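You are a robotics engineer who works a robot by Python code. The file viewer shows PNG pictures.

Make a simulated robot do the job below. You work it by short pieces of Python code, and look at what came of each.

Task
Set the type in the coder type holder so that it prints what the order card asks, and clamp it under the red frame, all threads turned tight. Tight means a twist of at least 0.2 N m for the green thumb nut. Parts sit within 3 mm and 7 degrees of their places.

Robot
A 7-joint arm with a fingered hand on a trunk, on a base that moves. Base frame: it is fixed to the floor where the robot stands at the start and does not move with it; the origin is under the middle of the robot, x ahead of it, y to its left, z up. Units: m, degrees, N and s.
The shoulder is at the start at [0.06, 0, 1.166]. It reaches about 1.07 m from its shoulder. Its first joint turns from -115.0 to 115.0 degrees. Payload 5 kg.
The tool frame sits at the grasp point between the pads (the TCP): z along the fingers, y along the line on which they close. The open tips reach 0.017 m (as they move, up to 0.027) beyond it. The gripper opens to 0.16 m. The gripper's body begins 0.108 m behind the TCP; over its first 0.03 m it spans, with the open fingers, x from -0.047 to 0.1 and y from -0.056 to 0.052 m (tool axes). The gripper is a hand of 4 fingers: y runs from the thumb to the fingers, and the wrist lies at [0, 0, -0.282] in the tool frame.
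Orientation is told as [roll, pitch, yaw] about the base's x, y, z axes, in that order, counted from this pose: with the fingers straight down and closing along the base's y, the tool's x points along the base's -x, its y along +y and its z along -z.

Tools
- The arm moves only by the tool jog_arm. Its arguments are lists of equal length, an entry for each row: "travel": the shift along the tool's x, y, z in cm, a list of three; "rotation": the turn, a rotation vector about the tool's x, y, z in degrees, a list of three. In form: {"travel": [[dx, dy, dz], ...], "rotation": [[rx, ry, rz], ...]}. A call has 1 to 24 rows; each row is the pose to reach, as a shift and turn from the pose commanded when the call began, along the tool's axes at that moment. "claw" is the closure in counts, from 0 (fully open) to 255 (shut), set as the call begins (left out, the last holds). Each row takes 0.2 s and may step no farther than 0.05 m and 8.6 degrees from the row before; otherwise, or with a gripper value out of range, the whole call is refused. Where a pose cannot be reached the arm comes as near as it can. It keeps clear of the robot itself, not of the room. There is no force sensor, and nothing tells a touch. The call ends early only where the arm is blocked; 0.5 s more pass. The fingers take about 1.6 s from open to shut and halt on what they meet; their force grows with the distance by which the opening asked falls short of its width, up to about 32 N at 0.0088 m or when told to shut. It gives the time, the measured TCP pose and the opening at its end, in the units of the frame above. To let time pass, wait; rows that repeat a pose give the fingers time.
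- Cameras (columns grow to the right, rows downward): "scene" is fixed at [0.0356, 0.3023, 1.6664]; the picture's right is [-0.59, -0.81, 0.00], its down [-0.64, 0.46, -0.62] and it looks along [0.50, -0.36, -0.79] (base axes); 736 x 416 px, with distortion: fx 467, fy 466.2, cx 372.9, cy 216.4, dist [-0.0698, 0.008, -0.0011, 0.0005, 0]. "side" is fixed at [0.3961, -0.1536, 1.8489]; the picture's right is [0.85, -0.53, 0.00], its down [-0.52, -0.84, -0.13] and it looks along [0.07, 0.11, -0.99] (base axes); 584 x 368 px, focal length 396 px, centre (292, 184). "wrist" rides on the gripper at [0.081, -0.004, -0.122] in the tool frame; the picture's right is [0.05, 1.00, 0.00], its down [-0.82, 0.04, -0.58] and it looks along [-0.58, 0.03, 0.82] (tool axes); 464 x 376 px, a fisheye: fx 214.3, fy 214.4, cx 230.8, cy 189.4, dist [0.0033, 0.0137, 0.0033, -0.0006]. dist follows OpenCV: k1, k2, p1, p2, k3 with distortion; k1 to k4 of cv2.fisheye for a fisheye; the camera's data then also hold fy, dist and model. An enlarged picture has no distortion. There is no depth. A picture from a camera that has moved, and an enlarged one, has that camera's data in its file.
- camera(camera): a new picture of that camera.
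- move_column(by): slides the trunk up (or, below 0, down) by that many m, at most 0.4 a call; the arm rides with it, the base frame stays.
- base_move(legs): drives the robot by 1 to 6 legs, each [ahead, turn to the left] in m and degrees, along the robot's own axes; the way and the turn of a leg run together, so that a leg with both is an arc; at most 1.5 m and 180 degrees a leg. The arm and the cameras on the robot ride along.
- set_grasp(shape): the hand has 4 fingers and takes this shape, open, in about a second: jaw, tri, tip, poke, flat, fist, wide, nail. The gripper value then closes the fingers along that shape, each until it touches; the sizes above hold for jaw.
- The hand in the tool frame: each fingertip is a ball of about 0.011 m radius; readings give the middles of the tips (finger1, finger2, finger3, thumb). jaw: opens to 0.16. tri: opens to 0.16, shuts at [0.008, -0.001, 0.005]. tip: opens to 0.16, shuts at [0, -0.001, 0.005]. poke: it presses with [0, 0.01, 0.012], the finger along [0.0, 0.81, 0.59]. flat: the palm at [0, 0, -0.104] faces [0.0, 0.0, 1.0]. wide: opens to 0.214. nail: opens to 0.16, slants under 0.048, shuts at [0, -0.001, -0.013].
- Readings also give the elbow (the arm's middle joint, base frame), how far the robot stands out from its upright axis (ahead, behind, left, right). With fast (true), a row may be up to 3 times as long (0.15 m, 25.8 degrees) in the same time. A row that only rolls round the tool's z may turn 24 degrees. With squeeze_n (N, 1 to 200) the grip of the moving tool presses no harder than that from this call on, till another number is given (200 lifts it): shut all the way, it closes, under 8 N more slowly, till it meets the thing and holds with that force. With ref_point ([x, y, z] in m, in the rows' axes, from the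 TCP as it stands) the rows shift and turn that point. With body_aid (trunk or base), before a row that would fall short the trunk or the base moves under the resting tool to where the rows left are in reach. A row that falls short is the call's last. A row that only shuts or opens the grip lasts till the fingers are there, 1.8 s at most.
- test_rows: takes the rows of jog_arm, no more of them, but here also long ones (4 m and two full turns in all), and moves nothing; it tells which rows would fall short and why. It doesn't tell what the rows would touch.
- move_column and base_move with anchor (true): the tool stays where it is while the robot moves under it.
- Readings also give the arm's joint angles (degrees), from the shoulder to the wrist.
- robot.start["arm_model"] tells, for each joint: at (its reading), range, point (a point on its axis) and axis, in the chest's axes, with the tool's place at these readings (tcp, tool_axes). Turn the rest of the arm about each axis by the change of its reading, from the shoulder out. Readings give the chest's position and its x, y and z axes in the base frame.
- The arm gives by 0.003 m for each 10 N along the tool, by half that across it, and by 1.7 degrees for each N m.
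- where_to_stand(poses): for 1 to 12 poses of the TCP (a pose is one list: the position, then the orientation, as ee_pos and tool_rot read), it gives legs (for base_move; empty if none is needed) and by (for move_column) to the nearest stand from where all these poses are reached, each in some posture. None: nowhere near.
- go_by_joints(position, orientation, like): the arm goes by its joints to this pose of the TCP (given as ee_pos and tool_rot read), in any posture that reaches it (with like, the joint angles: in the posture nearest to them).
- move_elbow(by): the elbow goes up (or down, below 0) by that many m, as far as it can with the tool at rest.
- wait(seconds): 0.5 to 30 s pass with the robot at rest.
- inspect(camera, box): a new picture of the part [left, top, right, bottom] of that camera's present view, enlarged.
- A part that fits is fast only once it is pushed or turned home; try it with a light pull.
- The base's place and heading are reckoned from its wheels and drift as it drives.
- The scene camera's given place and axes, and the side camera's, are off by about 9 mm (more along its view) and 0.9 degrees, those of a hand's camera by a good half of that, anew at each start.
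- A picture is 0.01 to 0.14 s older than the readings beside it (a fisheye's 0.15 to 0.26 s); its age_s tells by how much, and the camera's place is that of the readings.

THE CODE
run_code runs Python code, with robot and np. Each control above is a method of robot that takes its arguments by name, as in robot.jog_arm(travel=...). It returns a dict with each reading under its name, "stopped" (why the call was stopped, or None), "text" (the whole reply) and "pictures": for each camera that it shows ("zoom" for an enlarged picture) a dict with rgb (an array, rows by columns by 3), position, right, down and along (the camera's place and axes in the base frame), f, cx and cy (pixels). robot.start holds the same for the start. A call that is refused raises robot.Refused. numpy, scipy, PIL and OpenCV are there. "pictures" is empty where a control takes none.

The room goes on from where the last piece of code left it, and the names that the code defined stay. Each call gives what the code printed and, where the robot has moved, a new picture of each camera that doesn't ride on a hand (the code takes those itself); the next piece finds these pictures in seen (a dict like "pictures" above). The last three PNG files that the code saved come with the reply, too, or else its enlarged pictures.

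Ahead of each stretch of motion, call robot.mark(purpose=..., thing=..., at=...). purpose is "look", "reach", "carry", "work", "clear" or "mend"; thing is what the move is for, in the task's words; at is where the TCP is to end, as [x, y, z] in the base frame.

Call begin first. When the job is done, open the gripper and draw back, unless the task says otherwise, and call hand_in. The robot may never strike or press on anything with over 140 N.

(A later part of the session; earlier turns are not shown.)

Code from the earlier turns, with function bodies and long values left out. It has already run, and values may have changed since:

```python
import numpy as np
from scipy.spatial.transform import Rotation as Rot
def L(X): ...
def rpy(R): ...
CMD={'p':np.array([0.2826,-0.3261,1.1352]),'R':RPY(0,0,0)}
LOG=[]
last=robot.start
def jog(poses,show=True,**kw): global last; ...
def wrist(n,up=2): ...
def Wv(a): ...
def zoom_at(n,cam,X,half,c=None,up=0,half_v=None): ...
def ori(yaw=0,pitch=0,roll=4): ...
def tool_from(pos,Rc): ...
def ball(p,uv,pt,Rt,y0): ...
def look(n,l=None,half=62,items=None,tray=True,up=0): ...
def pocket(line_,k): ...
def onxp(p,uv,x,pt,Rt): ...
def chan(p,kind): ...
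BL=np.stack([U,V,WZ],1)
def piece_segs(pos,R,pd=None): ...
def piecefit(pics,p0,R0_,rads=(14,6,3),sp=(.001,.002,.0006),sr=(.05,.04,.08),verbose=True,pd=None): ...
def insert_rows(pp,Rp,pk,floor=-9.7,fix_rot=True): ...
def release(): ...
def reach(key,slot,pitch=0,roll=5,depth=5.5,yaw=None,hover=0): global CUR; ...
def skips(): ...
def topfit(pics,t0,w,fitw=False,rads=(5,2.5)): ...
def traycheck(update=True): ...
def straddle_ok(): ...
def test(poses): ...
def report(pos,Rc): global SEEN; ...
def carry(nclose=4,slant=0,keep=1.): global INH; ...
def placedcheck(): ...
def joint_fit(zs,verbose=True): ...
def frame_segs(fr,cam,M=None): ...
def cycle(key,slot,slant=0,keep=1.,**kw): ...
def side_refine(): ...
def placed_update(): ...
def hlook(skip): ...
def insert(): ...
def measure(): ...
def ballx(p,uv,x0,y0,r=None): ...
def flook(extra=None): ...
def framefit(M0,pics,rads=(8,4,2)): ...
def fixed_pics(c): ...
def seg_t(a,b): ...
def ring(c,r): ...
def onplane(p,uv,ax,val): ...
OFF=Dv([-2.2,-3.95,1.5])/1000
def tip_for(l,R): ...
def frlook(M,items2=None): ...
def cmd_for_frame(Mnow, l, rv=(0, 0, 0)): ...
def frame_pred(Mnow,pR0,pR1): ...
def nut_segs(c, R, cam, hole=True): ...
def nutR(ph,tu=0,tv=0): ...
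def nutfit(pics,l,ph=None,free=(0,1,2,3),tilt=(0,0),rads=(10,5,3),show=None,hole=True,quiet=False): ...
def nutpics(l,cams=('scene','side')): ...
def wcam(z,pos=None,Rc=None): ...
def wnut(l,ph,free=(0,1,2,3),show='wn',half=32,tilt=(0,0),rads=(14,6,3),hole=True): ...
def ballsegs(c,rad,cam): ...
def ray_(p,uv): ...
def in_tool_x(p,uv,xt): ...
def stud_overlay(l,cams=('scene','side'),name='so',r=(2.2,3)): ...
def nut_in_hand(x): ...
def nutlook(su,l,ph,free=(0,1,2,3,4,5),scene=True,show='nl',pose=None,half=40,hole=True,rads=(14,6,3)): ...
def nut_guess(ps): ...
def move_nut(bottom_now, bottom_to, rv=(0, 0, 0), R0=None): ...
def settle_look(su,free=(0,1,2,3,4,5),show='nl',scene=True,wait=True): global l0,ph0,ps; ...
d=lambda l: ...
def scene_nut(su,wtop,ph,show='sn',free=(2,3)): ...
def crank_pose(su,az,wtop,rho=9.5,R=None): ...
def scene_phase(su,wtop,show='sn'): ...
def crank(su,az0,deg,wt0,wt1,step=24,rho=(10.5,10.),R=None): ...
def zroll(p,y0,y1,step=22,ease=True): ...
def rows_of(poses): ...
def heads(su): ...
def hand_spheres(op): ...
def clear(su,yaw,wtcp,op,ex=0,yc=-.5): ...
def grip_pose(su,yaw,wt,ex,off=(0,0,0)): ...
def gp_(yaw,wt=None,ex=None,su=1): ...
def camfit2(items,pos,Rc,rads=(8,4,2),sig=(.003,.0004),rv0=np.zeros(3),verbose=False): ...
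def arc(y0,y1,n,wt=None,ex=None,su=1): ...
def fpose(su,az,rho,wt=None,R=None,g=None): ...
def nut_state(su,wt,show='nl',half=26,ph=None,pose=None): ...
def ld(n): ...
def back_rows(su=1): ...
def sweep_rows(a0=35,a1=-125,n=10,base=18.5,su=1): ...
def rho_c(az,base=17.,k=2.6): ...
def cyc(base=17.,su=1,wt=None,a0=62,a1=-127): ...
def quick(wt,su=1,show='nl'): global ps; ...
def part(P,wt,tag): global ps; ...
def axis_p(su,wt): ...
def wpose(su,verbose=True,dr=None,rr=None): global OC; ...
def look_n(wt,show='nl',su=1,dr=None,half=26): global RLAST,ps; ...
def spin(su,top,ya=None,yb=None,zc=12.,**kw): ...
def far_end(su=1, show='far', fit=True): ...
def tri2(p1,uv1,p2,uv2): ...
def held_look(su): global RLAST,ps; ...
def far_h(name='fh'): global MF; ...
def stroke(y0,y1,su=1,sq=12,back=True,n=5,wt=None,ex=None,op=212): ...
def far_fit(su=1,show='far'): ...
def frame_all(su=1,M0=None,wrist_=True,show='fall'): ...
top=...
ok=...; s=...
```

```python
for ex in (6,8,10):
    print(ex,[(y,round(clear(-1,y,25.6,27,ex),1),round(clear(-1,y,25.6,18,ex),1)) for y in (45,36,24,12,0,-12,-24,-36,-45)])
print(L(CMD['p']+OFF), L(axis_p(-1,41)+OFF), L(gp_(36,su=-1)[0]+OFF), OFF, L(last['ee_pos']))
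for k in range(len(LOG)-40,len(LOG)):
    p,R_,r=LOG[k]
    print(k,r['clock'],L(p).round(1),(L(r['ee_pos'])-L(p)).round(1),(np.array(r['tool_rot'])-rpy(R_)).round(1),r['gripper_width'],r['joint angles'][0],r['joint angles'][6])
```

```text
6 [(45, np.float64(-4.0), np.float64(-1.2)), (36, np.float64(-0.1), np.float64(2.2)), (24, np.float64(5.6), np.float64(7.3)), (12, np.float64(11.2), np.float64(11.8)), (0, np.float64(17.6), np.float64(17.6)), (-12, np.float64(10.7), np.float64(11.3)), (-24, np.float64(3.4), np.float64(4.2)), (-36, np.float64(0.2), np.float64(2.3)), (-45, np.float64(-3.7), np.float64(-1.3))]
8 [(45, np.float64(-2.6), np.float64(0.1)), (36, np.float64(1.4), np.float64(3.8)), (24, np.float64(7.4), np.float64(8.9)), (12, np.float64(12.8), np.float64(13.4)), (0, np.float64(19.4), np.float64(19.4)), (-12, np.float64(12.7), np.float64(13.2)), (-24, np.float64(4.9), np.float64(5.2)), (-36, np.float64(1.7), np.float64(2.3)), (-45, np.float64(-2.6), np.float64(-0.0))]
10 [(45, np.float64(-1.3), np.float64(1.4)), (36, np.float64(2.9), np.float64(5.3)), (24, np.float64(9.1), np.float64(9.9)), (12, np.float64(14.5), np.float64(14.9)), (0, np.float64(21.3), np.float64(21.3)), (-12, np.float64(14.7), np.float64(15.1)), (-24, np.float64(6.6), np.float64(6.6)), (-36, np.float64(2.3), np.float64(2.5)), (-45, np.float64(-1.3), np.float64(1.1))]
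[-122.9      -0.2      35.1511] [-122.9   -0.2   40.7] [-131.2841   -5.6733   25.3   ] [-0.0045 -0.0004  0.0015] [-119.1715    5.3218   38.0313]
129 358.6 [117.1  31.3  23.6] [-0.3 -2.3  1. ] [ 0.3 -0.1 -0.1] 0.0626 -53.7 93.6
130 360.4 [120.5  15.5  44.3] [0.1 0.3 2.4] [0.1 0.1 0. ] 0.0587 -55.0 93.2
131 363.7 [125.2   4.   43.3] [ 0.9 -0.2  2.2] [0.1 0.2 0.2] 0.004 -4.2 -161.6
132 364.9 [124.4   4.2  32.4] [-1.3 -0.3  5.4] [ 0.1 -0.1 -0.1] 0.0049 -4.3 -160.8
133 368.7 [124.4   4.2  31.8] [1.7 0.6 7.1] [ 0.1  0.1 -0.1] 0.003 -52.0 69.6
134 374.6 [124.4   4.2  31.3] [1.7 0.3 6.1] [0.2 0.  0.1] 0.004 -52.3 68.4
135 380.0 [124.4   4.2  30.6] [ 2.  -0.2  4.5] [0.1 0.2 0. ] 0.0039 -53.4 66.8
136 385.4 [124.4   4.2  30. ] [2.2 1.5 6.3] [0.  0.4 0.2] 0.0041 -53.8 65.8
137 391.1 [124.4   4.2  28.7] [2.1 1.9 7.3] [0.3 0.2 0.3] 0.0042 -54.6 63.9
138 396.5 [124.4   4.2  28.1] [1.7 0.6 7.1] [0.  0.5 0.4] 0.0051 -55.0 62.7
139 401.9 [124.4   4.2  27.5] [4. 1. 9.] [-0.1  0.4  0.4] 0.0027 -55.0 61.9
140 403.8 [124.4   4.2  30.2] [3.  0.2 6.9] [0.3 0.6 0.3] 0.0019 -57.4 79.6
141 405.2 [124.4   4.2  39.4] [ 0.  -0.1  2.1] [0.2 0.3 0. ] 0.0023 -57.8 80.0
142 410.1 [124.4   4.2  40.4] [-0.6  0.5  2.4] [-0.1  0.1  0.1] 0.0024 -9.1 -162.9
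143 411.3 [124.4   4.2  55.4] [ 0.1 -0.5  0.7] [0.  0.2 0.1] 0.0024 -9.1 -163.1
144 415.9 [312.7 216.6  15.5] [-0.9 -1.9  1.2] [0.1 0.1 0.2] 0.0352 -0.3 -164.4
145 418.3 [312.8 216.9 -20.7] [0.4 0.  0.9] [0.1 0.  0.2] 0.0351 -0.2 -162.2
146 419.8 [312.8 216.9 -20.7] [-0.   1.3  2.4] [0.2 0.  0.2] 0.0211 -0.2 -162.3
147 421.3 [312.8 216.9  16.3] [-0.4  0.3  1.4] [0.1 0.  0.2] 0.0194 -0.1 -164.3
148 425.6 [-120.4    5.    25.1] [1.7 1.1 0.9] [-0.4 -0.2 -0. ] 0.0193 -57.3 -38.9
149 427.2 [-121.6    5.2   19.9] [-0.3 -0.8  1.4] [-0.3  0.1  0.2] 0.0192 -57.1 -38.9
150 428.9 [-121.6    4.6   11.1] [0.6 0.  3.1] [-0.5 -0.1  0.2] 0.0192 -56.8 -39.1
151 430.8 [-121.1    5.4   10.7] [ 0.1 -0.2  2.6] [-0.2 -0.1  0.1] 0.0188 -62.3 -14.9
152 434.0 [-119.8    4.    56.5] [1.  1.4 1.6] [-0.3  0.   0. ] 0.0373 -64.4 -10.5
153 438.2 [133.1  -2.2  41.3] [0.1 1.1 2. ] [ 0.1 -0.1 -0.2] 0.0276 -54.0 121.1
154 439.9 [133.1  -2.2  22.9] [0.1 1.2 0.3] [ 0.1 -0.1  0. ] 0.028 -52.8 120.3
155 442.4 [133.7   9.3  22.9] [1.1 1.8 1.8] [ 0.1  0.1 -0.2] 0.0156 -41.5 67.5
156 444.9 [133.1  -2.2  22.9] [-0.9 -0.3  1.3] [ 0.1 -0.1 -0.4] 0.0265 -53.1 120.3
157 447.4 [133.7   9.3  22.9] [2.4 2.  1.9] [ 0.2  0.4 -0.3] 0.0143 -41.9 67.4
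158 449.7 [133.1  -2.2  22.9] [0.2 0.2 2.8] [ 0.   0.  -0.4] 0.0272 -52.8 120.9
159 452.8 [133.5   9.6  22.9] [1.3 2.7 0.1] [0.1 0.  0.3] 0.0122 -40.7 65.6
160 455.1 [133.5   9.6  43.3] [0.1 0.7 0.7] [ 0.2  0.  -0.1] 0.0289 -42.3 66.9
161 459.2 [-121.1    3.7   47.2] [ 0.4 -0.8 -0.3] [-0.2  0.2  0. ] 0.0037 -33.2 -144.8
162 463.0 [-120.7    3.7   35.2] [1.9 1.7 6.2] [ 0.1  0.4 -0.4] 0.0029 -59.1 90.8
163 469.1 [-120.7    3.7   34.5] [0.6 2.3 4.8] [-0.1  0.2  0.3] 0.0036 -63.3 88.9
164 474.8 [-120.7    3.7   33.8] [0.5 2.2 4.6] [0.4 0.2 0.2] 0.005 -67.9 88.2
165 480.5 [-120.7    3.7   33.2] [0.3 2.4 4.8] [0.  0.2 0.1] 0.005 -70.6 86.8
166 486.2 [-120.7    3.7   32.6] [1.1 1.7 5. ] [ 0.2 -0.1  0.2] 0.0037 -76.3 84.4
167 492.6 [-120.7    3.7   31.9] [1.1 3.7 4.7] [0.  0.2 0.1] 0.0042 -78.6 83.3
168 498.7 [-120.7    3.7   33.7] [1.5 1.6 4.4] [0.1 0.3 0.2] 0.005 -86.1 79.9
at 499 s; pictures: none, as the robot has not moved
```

```python
robot.mark(purpose='reach',thing='green thumb nut',at=list(map(float,gp_(33,su=-1)[0])))
p0=CMD['p'].copy();pu=axis_p(-1,48)
P=[(p0+(pu-p0)*.7,ori(-114,0,0)),(pu,ori(-114,0,0))]+zroll(pu,-114,26,step=24.01)+[gp_(33,45,su=-1),gp_(33,35,su=-1),gp_(33,28,su=-1),gp_(33,su=-1)]
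print(test(P))
r=jog(P,claw=212)
print(r['fingertips'])
wrist('a3')
print(look_n(20,su=-1))
```

```text
every row is in reach
t 502.0 stop None L [-129.8   -1.5   25.1] err [-0.5 -0.2  1.3] rot [ 0.  -0.1 -0.1] w 0.0271 j [-66.8, 9.4, -38.5, 130.2, -4.5, 49.6, -57.3]
[[0.029, 0.1251, -0.015], [0.0007, 0.0244, 0.0061], [-0.0301, 0.1245, -0.0145], [-0.0004, -0.0256, 0.0034]]
[[0.029, 0.1251, -0.015], [0.0007, 0.0244, 0.0061], [-0.0301, 0.1245, -0.0145], [-0.0004, -0.0256, 0.0034]]
camfit n 198 inl 148 med 0.25
pinch at [-129.55   -5.     19.95] seen-cmd [-0.24 -3.64  1.35] rot [ 0.1  -0.29  0.11]
true TCP [-129.63   -4.92   25.15]
nut top by stud 20.32 (6), by landmarks 20.59, phase 32.3, fit [-121.3    -0.29   20.04]
(np.float64(20.320700968128005), np.float64(20.59258279542244), np.float64(32.25186231070224))
at 503 s; pictures: scene, side, a3.png, nl.png
```

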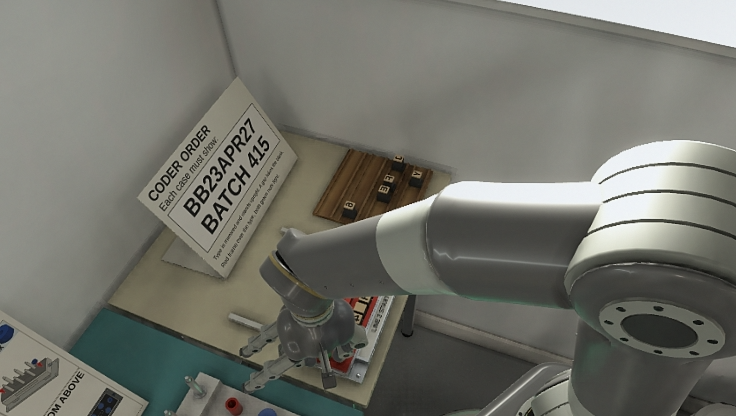

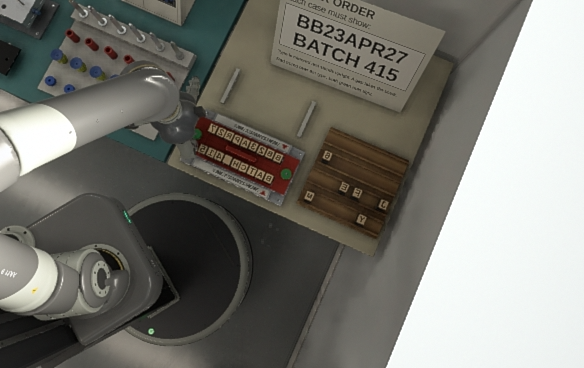

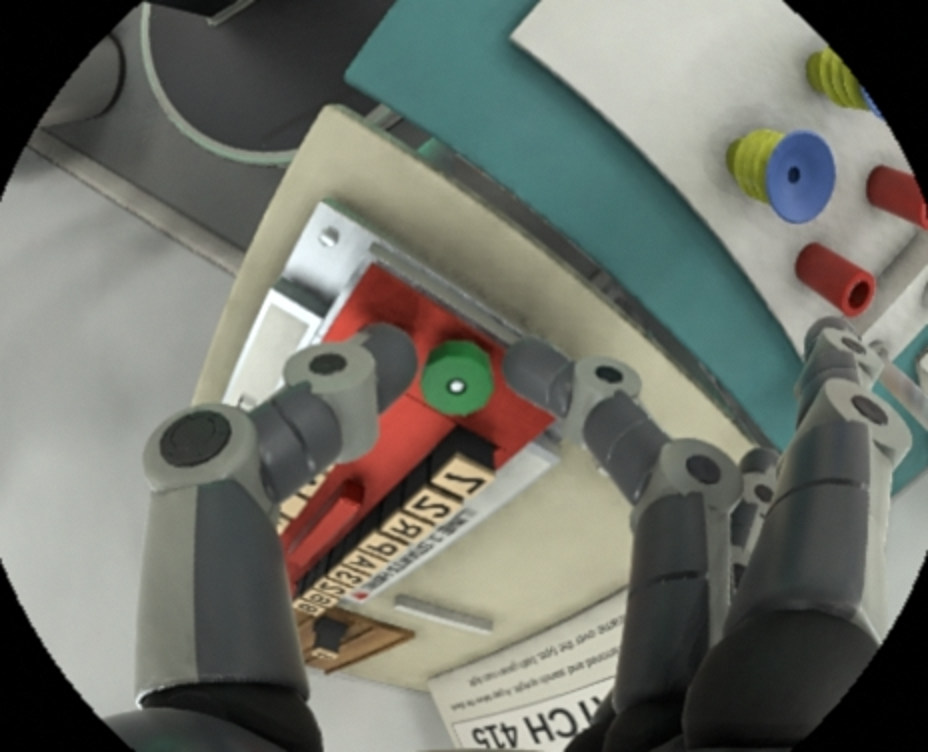

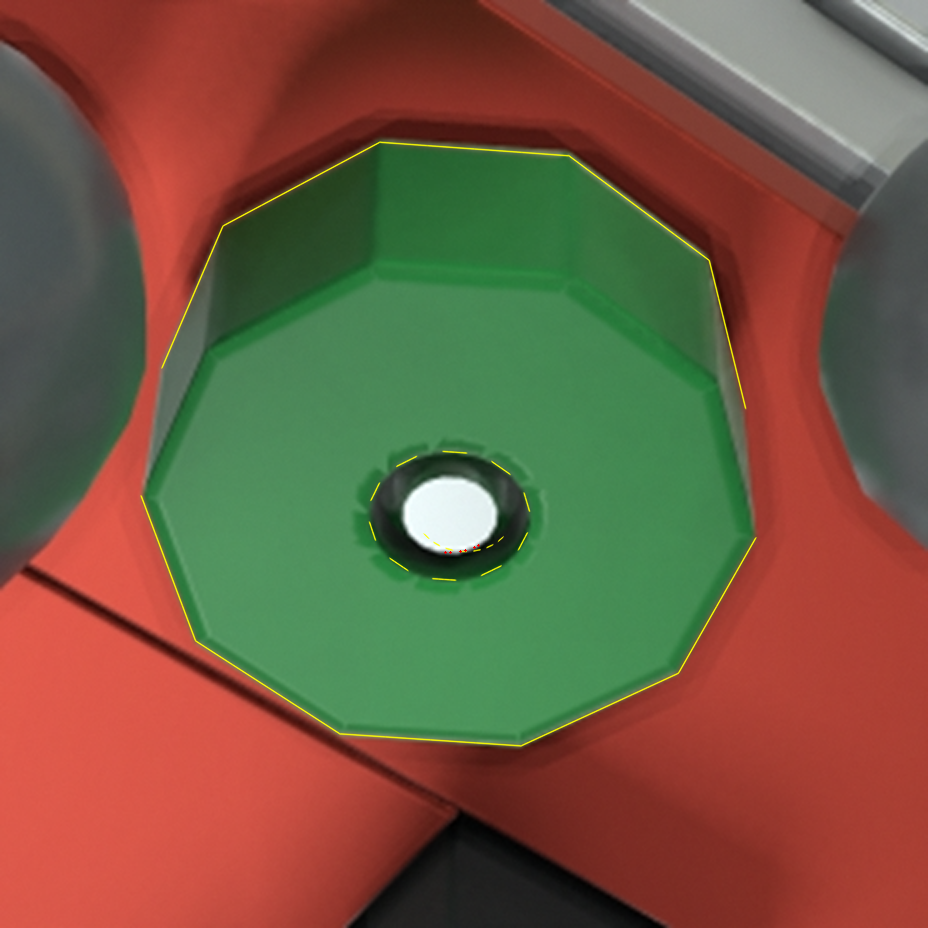

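```python
robot.mark(purpose='work',thing='green thumb nut',at=list(map(float,gp_(-33,su=-1)[0])))
r=stroke(33,-33,su=-1,sq=18,back=False,n=6)
print(r['fingertips'],r['gripper_width'],r['joint angles'],r['tool_rot'],rpy(CMD['R']))
wrist('a3')
zoom_at('a1','scene',Wv([-122,0,15]),30,up=1)
```

```text
505.2 None [-0.2  0.9  1.8] [ 0.   0.  -0.3] [0.0, 0.0154, 0.0065] [-0.0001, -0.0188, 0.0032]
[[0.03, 0.0959, 0.004], [0.0, 0.0154, 0.0065], [-0.03, 0.0984, 0.003], [-0.0001, -0.0188, 0.0032]] 0.0142 [-75.3, 12.9, -48.4, 128.4, 0.6, 51.1, 3.6] [0.0, 0.0, -89.6] [  0.       0.     -89.3488]
at 505 s; pictures: scene, side, a3.png, a1.png
```

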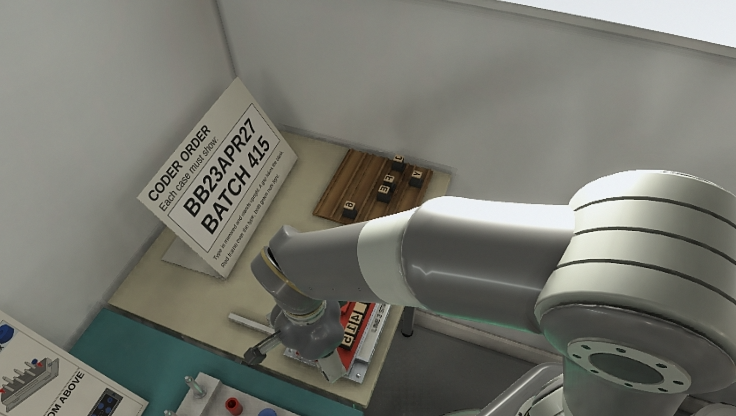

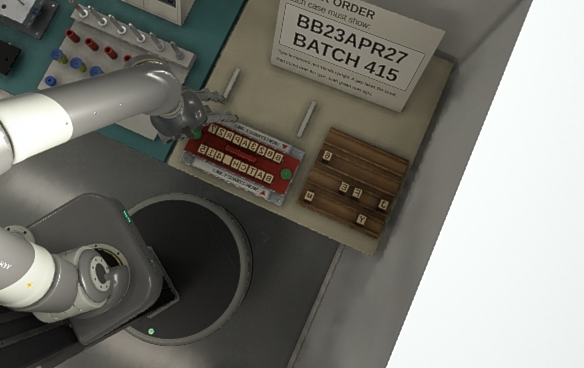

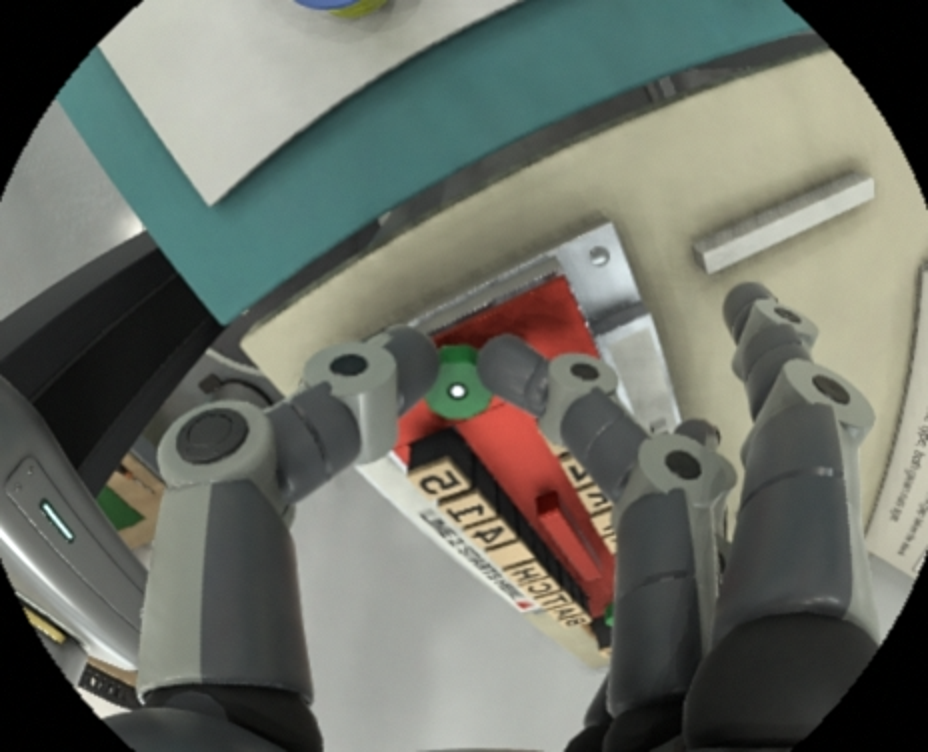

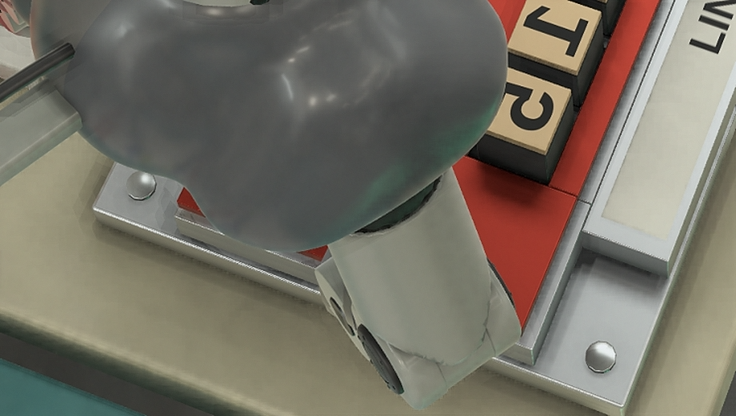

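```python
RLAST=r
ps=wpose(-1);print('true TCP',L(tool_from(*ps)[0]).round(2), L(CMD['p']+OFF).round(2));print(nut_state(-1,20,'nl',34))
```

```text
camfit n 218 inl 152 med 0.3
pinch at [-130.27    5.81   20.11] seen-cmd [-1.4  -3.72  1.51] rot [ 0.12 -0.32 -0.16]
true TCP [-130.25    5.88   25.31] [-131.01    5.67   25.3 ]
nut top by stud 20.30 (8), by landmarks 20.98, phase 9.1, fit [-121.21    0.11   20.16]
(np.float64(20.29983517970866), np.float64(20.983616964330572), np.float64(9.059603242937301))
at 505 s; pictures: nl.png
```

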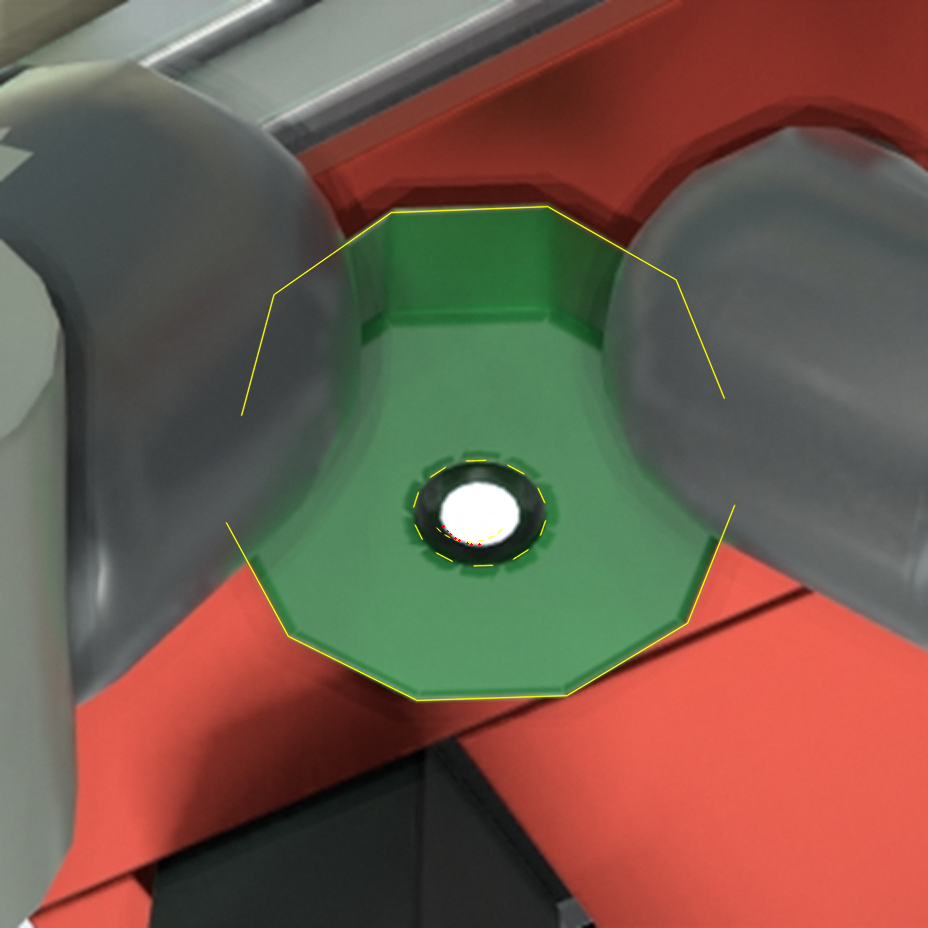

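```python
def regrip_stroke(yfrom,y0,y1,su,sq=18,ex=8.5,op=209,n=6,exfrom=None,fast=True):
    exf=ex if exfrom is None else exfrom
    P=[gp_(yfrom,None,exf,su)]*2+arc(yfrom,y0,4,None,ex,su)
    r=jog(P,claw=op,fast=True,show=False)
    if r['stopped']: return r
    print('open',r['clock'],(L(r['ee_pos'])-L(CMD['p'])).round(1),(np.array(r['tool_rot'])-rpy(CMD['R'])).round(2),r['gripper_width'])
    return r
def st(su,show='nl',half=34):
    global RLAST,ps
    RLAST=last
    ps=wpose(su,verbose=False);print('true TCP',L(tool_from(*ps)[0]).round(2),'cmd',L(CMD['p']+OFF).round(2));return nut_state(su,20,show,half)
print([round(clear(-1,y,25.6,29,8.5),1) for y in (30,-30,-33)])
regrip_stroke(-33,30,-30,-1,exfrom=10)
r=stroke(30,-30,su=-1,sq=18,back=False,n=6,ex=8.5)
print(r['gripper_width'],r['joint angles'])
print(st(-1))
```

```text
[np.float64(4.3), np.float64(2.4), np.float64(2.3)]
open 507.7 [1.4 0.2 1. ] [-0.1  -0.1   0.55] 0.0309
510.7 None [-7.8  3.9  1.8] [0.1 0.4 0.1] [0.0008, 0.0086, 0.0046] [0.0006, -0.0119, 0.0013]
0.0079 [-75.0, 12.7, -47.7, 128.3, 0.8, 51.1, 0.5]
true TCP [-134.99    7.78   24.29] cmd [-130.01    4.48   25.3 ]
nut top by stud 20.24 (6), by landmarks 20.48, phase 7.5, fit [-120.93    0.28   19.46]
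(np.float64(20.237665480921933), np.float64(20.481795682180394), np.float64(7.508099209185829))
at 511 s; pictures: scene, side, nl.png
```

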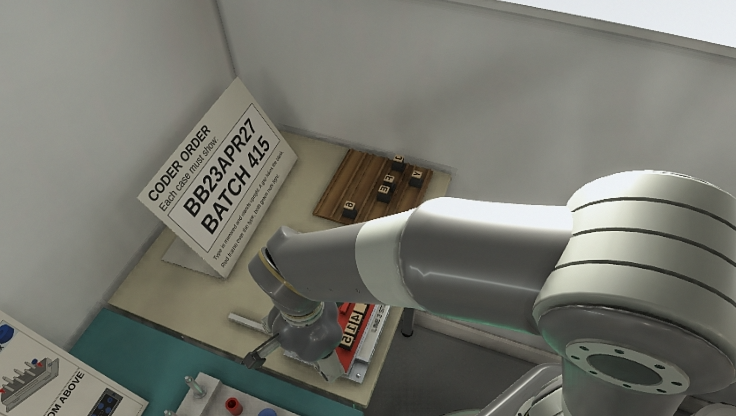

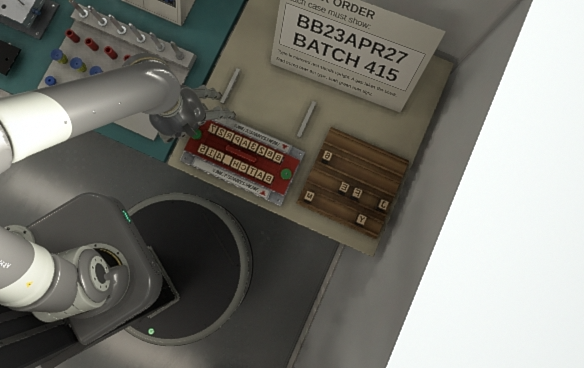

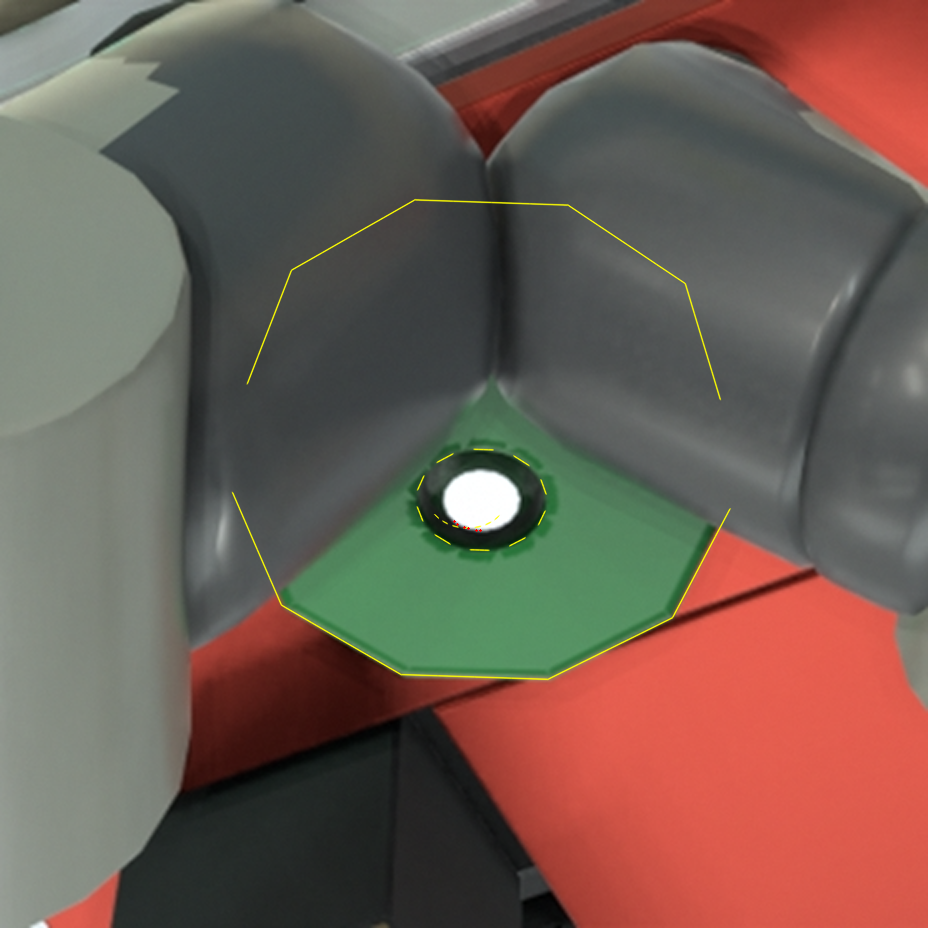

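```python
for ex in (0,2,4):
    print(ex,[(y,round(clear(-1,y,25.6,32,ex),1),round(clear(-1,y,25.6,22,ex),1)) for y in (24,20,16,12,0,-12,-16,-20,-24)])
print(last['text'])
```

```text
0 [(24, np.float64(-0.8), np.float64(1.2)), (20, np.float64(1.2), np.float64(2.8)), (16, np.float64(3.2), np.float64(4.5)), (12, np.float64(5.3), np.float64(6.3)), (0, np.float64(11.6), np.float64(11.6)), (-12, np.float64(5.2), np.float64(5.4)), (-16, np.float64(2.8), np.float64(3.3)), (-20, np.float64(2.3), np.float64(2.3)), (-24, np.float64(0.4), np.float64(2.1))]
2 [(24, np.float64(1.0), np.float64(3.0)), (20, np.float64(3.0), np.float64(4.7)), (16, np.float64(5.1), np.float64(6.4)), (12, np.float64(7.2), np.float64(8.2)), (0, np.float64(13.6), np.float64(13.6)), (-12, np.float64(7.0), np.float64(7.2)), (-16, np.float64(4.2), np.float64(4.9)), (-20, np.float64(2.4), np.float64(3.0)), (-24, np.float64(2.1), np.float64(2.3))]
4 [(24, np.float64(2.9), np.float64(4.8)), (20, np.float64(4.9), np.float64(6.6)), (16, np.float64(7.0), np.float64(8.4)), (12, np.float64(9.2), np.float64(10.1)), (0, np.float64(15.6), np.float64(15.6)), (-12, np.float64(8.9), np.float64(9.1)), (-16, np.float64(6.0), np.float64(6.7)), (-20, np.float64(3.4), np.float64(4.5)), (-24, np.float64(2.3), np.float64(2.7))]
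clock: 510.7
ee_pos: [0.3287, 0.207, 0.9087]
tool_rot: [0.1, 0.4, -86.2]
gripper_width: 0.0079
shape: tip
fingertips: [[0.0298, 0.0979, 0.0034], [0.0008, 0.0086, 0.0046], [-0.0302, 0.098, 0.0027], [0.0006, -0.0119, 0.0013]]
joint angles: [-75.0, 12.7, -47.7, 128.3, 0.8, 51.1, 0.5]
elbow: [0.0442, 0.1008, 1.4467]
joints allow a turn about the tool's z of: [280.0, -180.0]
trunk travel left (down, up): [-0.685, 0.305]
robot x, y, heading: [-0.0697, 0.0015, 0.1]
stands out: [0.512, 0.302, 0.345, 0.345]
chest position: [-0.0699, 0.002, 1.0763]
chest axes: [[1.0, 0.0, 0.0003], [0.0, 1.0, -0.0017], [-0.0003, 0.0017, 1.0]]
at 511 s; pictures: none, as the robot has not moved
```

```python
robot.mark(purpose='reach',thing='green thumb nut',at=list(map(float,gp_(18,None,2,-1)[0])))
P=[gp_(-30,None,8.5,-1)]*3+[gp_(y,None,e,-1) for y,e in ((-22,8),(-14,7),(-6,5.5),(2,4),(10,2.8),(18,2))]
print(test(P))
r=jog(P,claw=207)
print(r['fingertips'],r['tool_rot'],rpy(CMD['R']).round(2))
print(st(-1,half=30))
```

```text
every row is in reach
t 513.6 stop None L [-123.     4.4   25.2] err [-0.3  0.8  1.4] rot [-0.2 -0.2  0. ] w 0.0313 j [-65.7, 10.3, -38.4, 129.3, -4.1, 50.1, -43.9]
[[0.0294, 0.1254, -0.015], [0.0, 0.0262, 0.0055], [-0.0299, 0.1248, -0.0148], [0.0002, -0.028, 0.0039]] [-0.2, -0.2, -38.3] [  0.     0.   -38.35]
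true TCP [-122.74    0.22   24.46] cmd [-124.96   -0.34   25.3 ]
nut top by stud 21.34 (3), by landmarks 21.45, phase 2.9, fit [-120.96    0.84   19.61]
(np.float64(21.344474200621704), np.float64(21.45343344408289), np.float64(2.8513346214328052))
at 514 s; pictures: scene, side, nl.png
```

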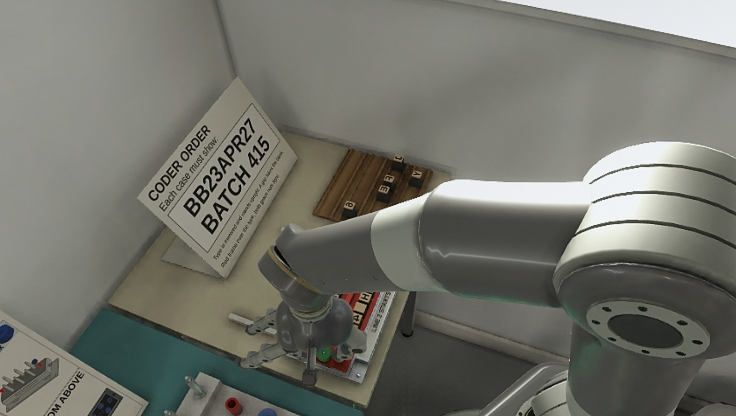

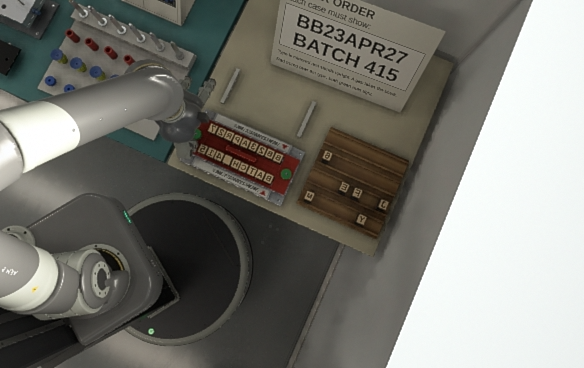

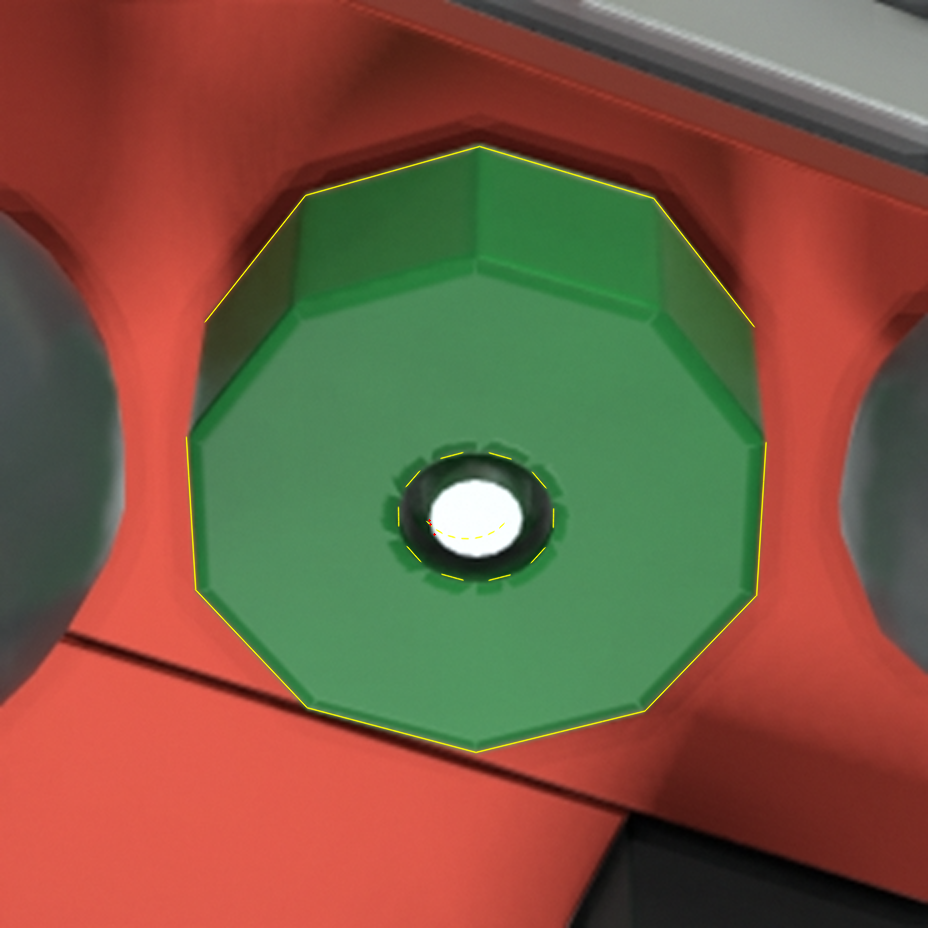

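```python
robot.mark(purpose='work',thing='green thumb nut',at=list(map(float,gp_(-10,None,2,-1)[0])))
def twist(y0,y1,su,sq=25,ex=2,n=6,hold=2):
    r=jog([gp_(y0,None,ex,su)]*hold+arc(y0,y1,n,None,ex,su),claw=255,squeeze_n=sq)
    print(r['fingertips'][1],r['fingertips'][3],'yaw lag',round(r['tool_rot'][2]-rpy(CMD['R'])[2],2));return r
r=twist(18,-10,-1)
print(st(-1,half=34))
```

```text
t 516.3 stop None L [-124.8    4.    25.2] err [-2.2 -0.5  1.4] rot [-0.3 -0.3  0.2] w 0.0202 j [-71.6, 11.7, -44.8, 129.0, -1.6, 50.8, -18.4]
[0.0001, 0.0182, 0.0058] [0.0005, -0.0204, 0.0031] yaw lag 0.25
true TCP [-127.71    0.81   25.99] cmd [-124.78    0.64   25.3 ]
nut top by stud 19.91 (14), by landmarks 19.73, phase 22.1, fit [-123.6     0.24   22.01]
(np.float64(19.90980199742803), np.float64(19.725321459950543), np.float64(22.137608718140346))
at 516 s; pictures: scene, side, nl.png
```

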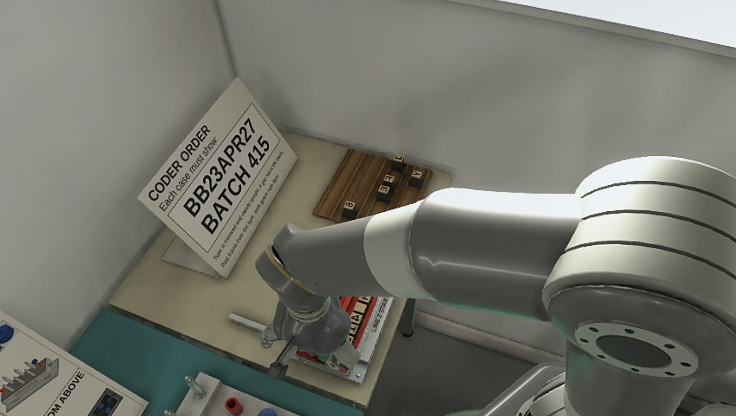

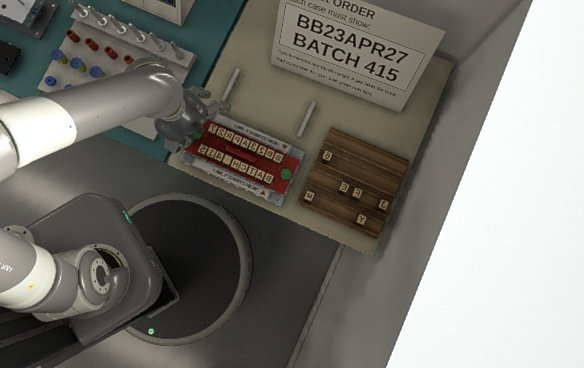

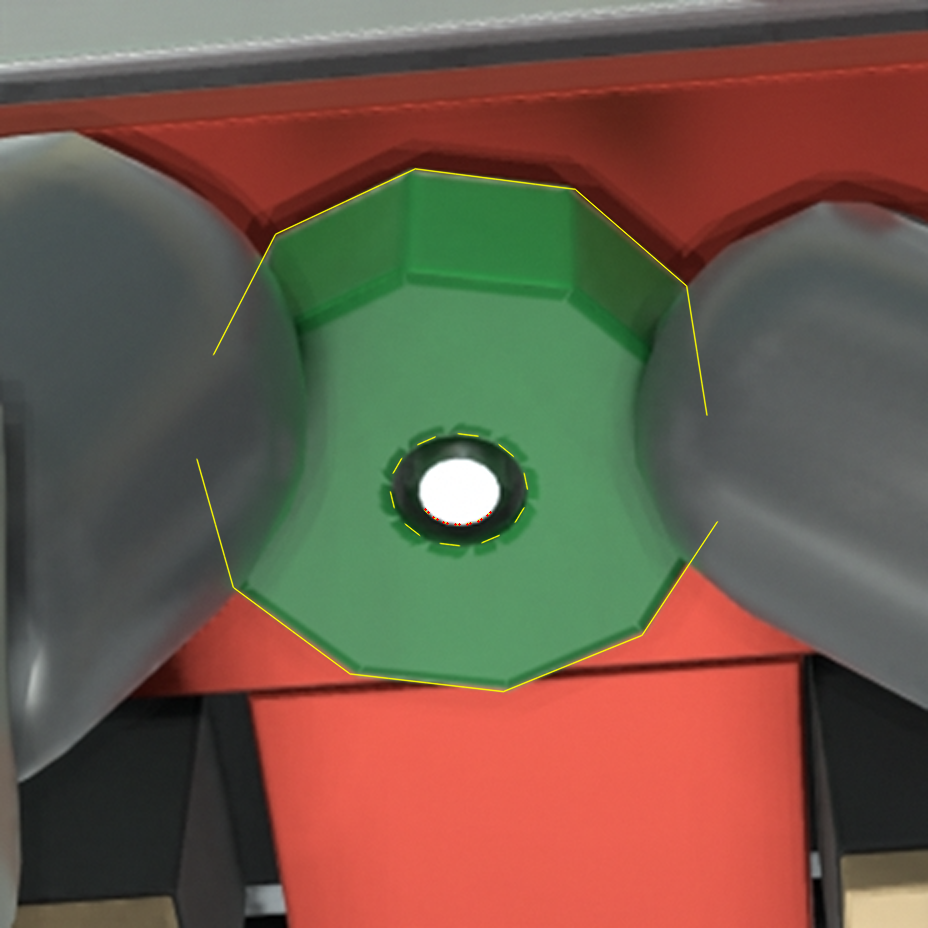

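```python
robot.mark(purpose='work',thing='green thumb nut',at=list(map(float,gp_(-22,None,1,-1)[0])))
P=[gp_(y,None,e,-1) for y,e in ((-13,1.2),(-16,.8),(-19,.8),(-22,1))]
r=jog(P,claw=255,squeeze_n=32)
print(r['fingertips'][1],r['fingertips'][3],'yaw lag',round(r['tool_rot'][2]-rpy(CMD['R'])[2],2))
print(st(-1,half=34))
```

```text
t 517.3 stop None L [-124.5    6.    25.4] err [-3.1  1.4  1.6] rot [-0.3  0.1  0.5] w 0.0197 j [-72.9, 12.0, -46.4, 128.8, -0.6, 51.1, -8.0]
[-0.0001, 0.0179, 0.0054] [-0.0005, -0.0193, 0.0014] yaw lag 0.55
true TCP [-126.07    1.67   24.89] cmd [-123.64    0.64   25.3 ]
nut top by stud 20.39 (5), by landmarks 20.63, phase 14.5, fit [-121.16    0.42   19.68]
(np.float64(20.385253262683488), np.float64(20.63198967292022), np.float64(14.542174976588248))
at 517 s; pictures: scene, side, nl.png
```

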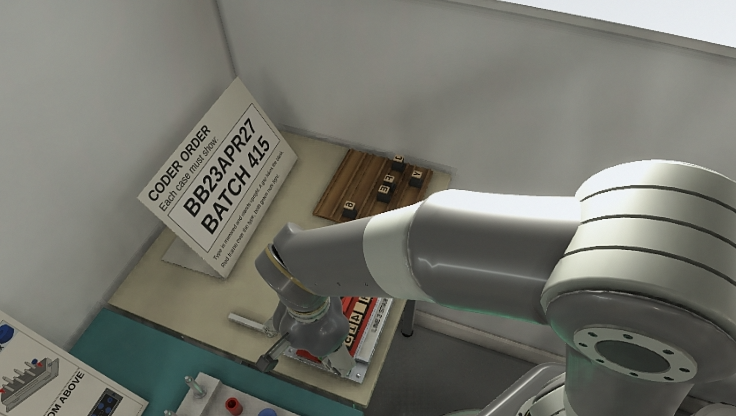

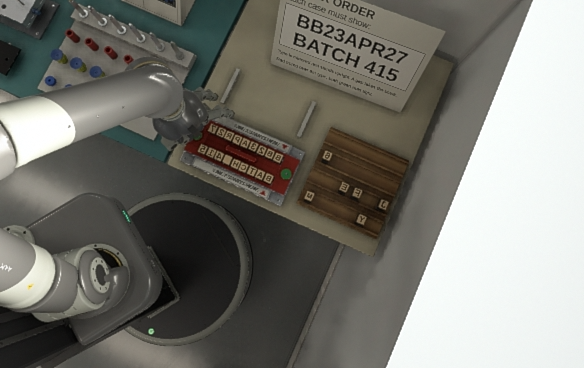

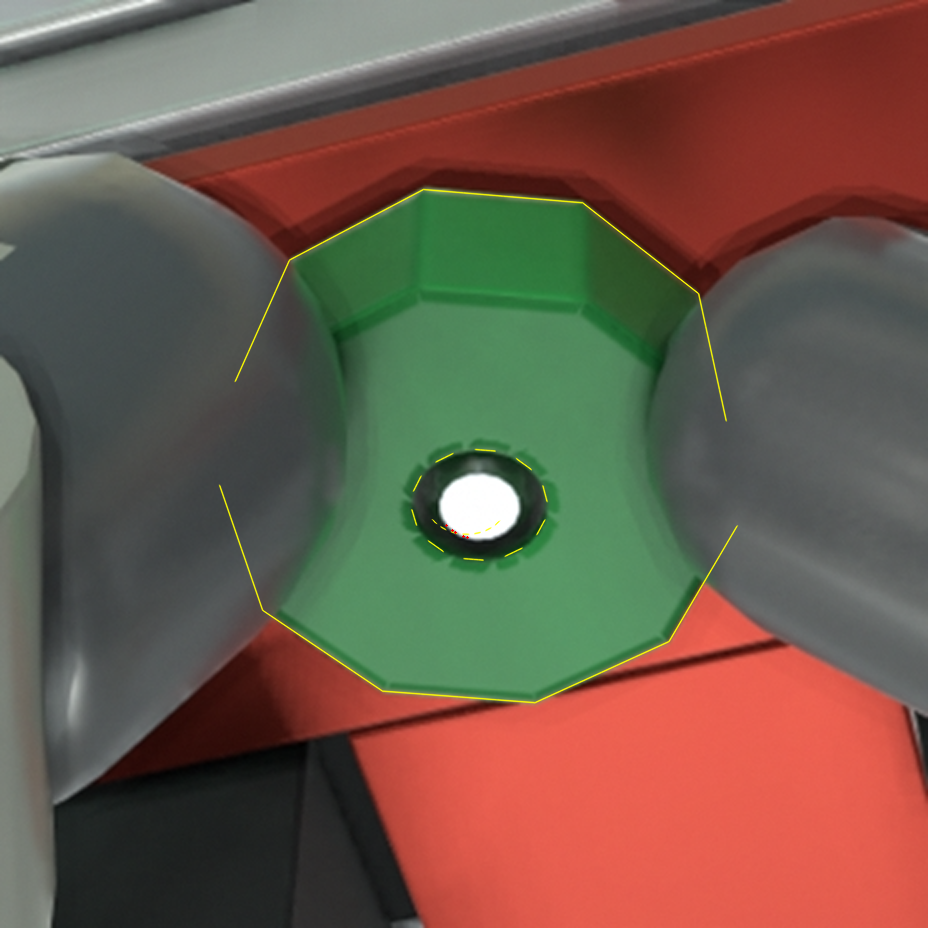

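```python
robot.mark(purpose='work',thing='green thumb nut',at=list(map(float,gp_(-22,None,.5,-1)[0])))
P=[gp_(-22,None,1,-1)]*2+[gp_(y,None,e,-1) for y,e in ((-14,1),(-6,.5),(2,0))]
r=jog(P,claw=208)
print('unloaded yaw err',round(r['tool_rot'][2]-rpy(CMD['R'])[2],2),r['gripper_width'])
print(st(-1,show=None,half=30))
P=[gp_(2,None,0,-1)]*2+[gp_(y,None,e,-1) for y,e in ((-2,0),(-6,0),(-10,0),(-14,0),(-17,0),(-20,0))]
r=jog(P,claw=255,squeeze_n=32)
print(r['fingertips'][1],r['fingertips'][3],'yaw lag',round(r['tool_rot'][2]-rpy(CMD['R'])[2],2))
print(st(-1,half=34))
```

```text
t 519.4 stop None L [-120.4    4.6   23.7] err [ 0.3  0.3 -0.1] rot [-0.3 -0.2 -0.2] w 0.0294 j [-68.2, 11.1, -41.6, 129.2, -2.8, 50.3, -29.3]
unloaded yaw err -0.15 0.0294
true TCP [-123.09   -0.38   26.12] cmd [-122.92    0.3    25.3 ]
nut top by stud 19.89 (14), by landmarks 19.72, phase 13.4, fit [-123.25    0.01   21.59]
(np.float64(19.889555469402218), np.float64(19.716151641196788), np.float64(13.440760918623207))
t 522.1 stop None L [-119.6    7.8   30. ] err [0.9 3.5 6.2] rot [ 0.3 -0.2  0.5] w 0.0176 j [-73.1, 11.3, -47.0, 128.7, -1.9, 51.2, -9.4]
[0.0004, 0.012, 0.0037] [-0.0001, -0.0141, 0.0] yaw lag 0.55
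true TCP [-121.99    2.71   31.94] cmd [-122.73    0.27   25.3 ]
nut top by stud 20.05 (10), by landmarks 19.85, phase 28.4, fit [-122.87    0.03   21.16]
(np.float64(20.054584679696408), np.float64(19.850562306903438), np.float64(28.38076670352196))
at 522 s; pictures: scene, side, nl.png
```

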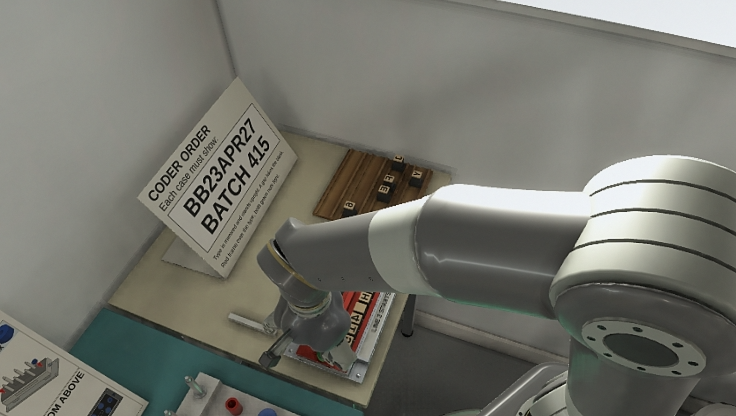

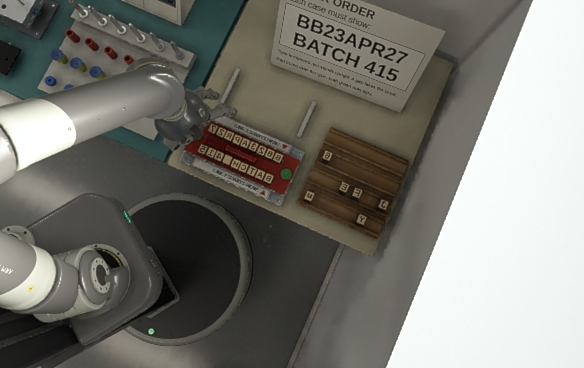

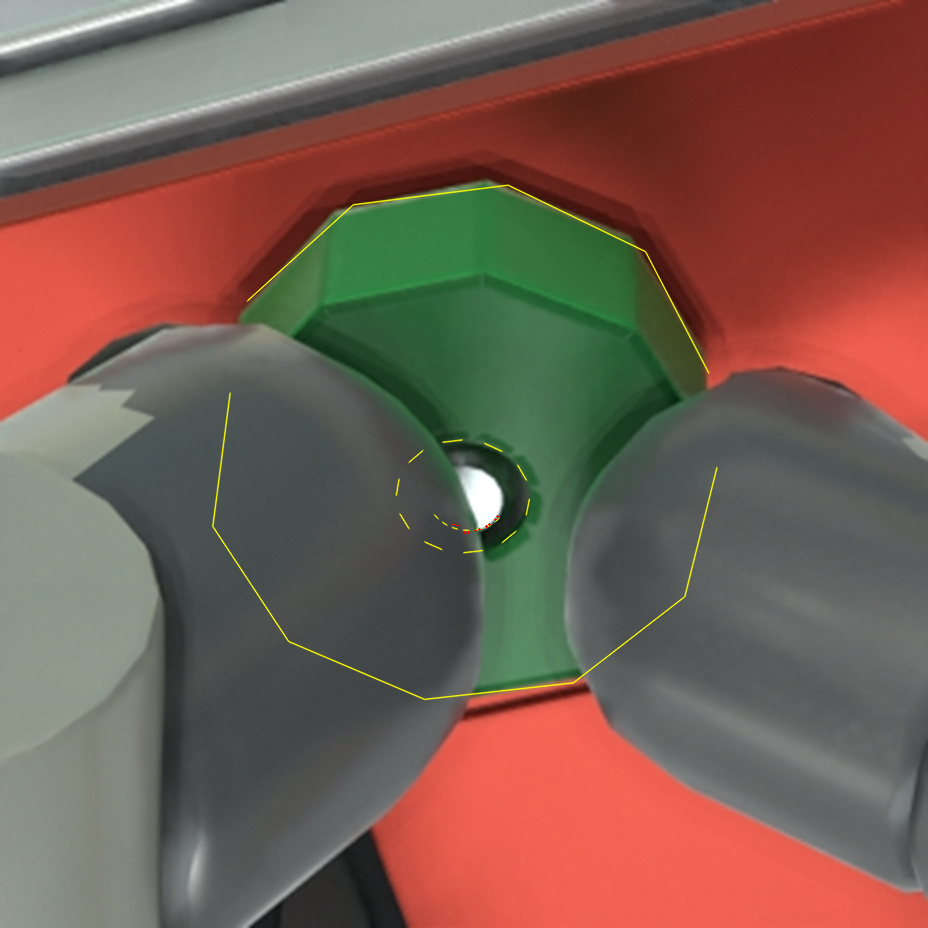

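```python
def yawerr(su,n=3):
    out=[]
    for i in range(n):
        ps_=wpose(su,verbose=False,rr=last);p_,R_=tool_from(*ps_)
        out.append(np.degrees(BL.T@Rot.from_matrix(R_@CMD['R'].T).as_rotvec()))
    return np.array(out).round(2)
print('loaded',yawerr(-1))
```

```text
loaded [[ 0.17 -0.3   0.81]
 [ 0.17 -0.3   0.81]
 [ 0.17 -0.3   0.81]]
at 522 s; pictures: 1149_zoom.png, 1150_zoom.png, 1151_zoom.png
```

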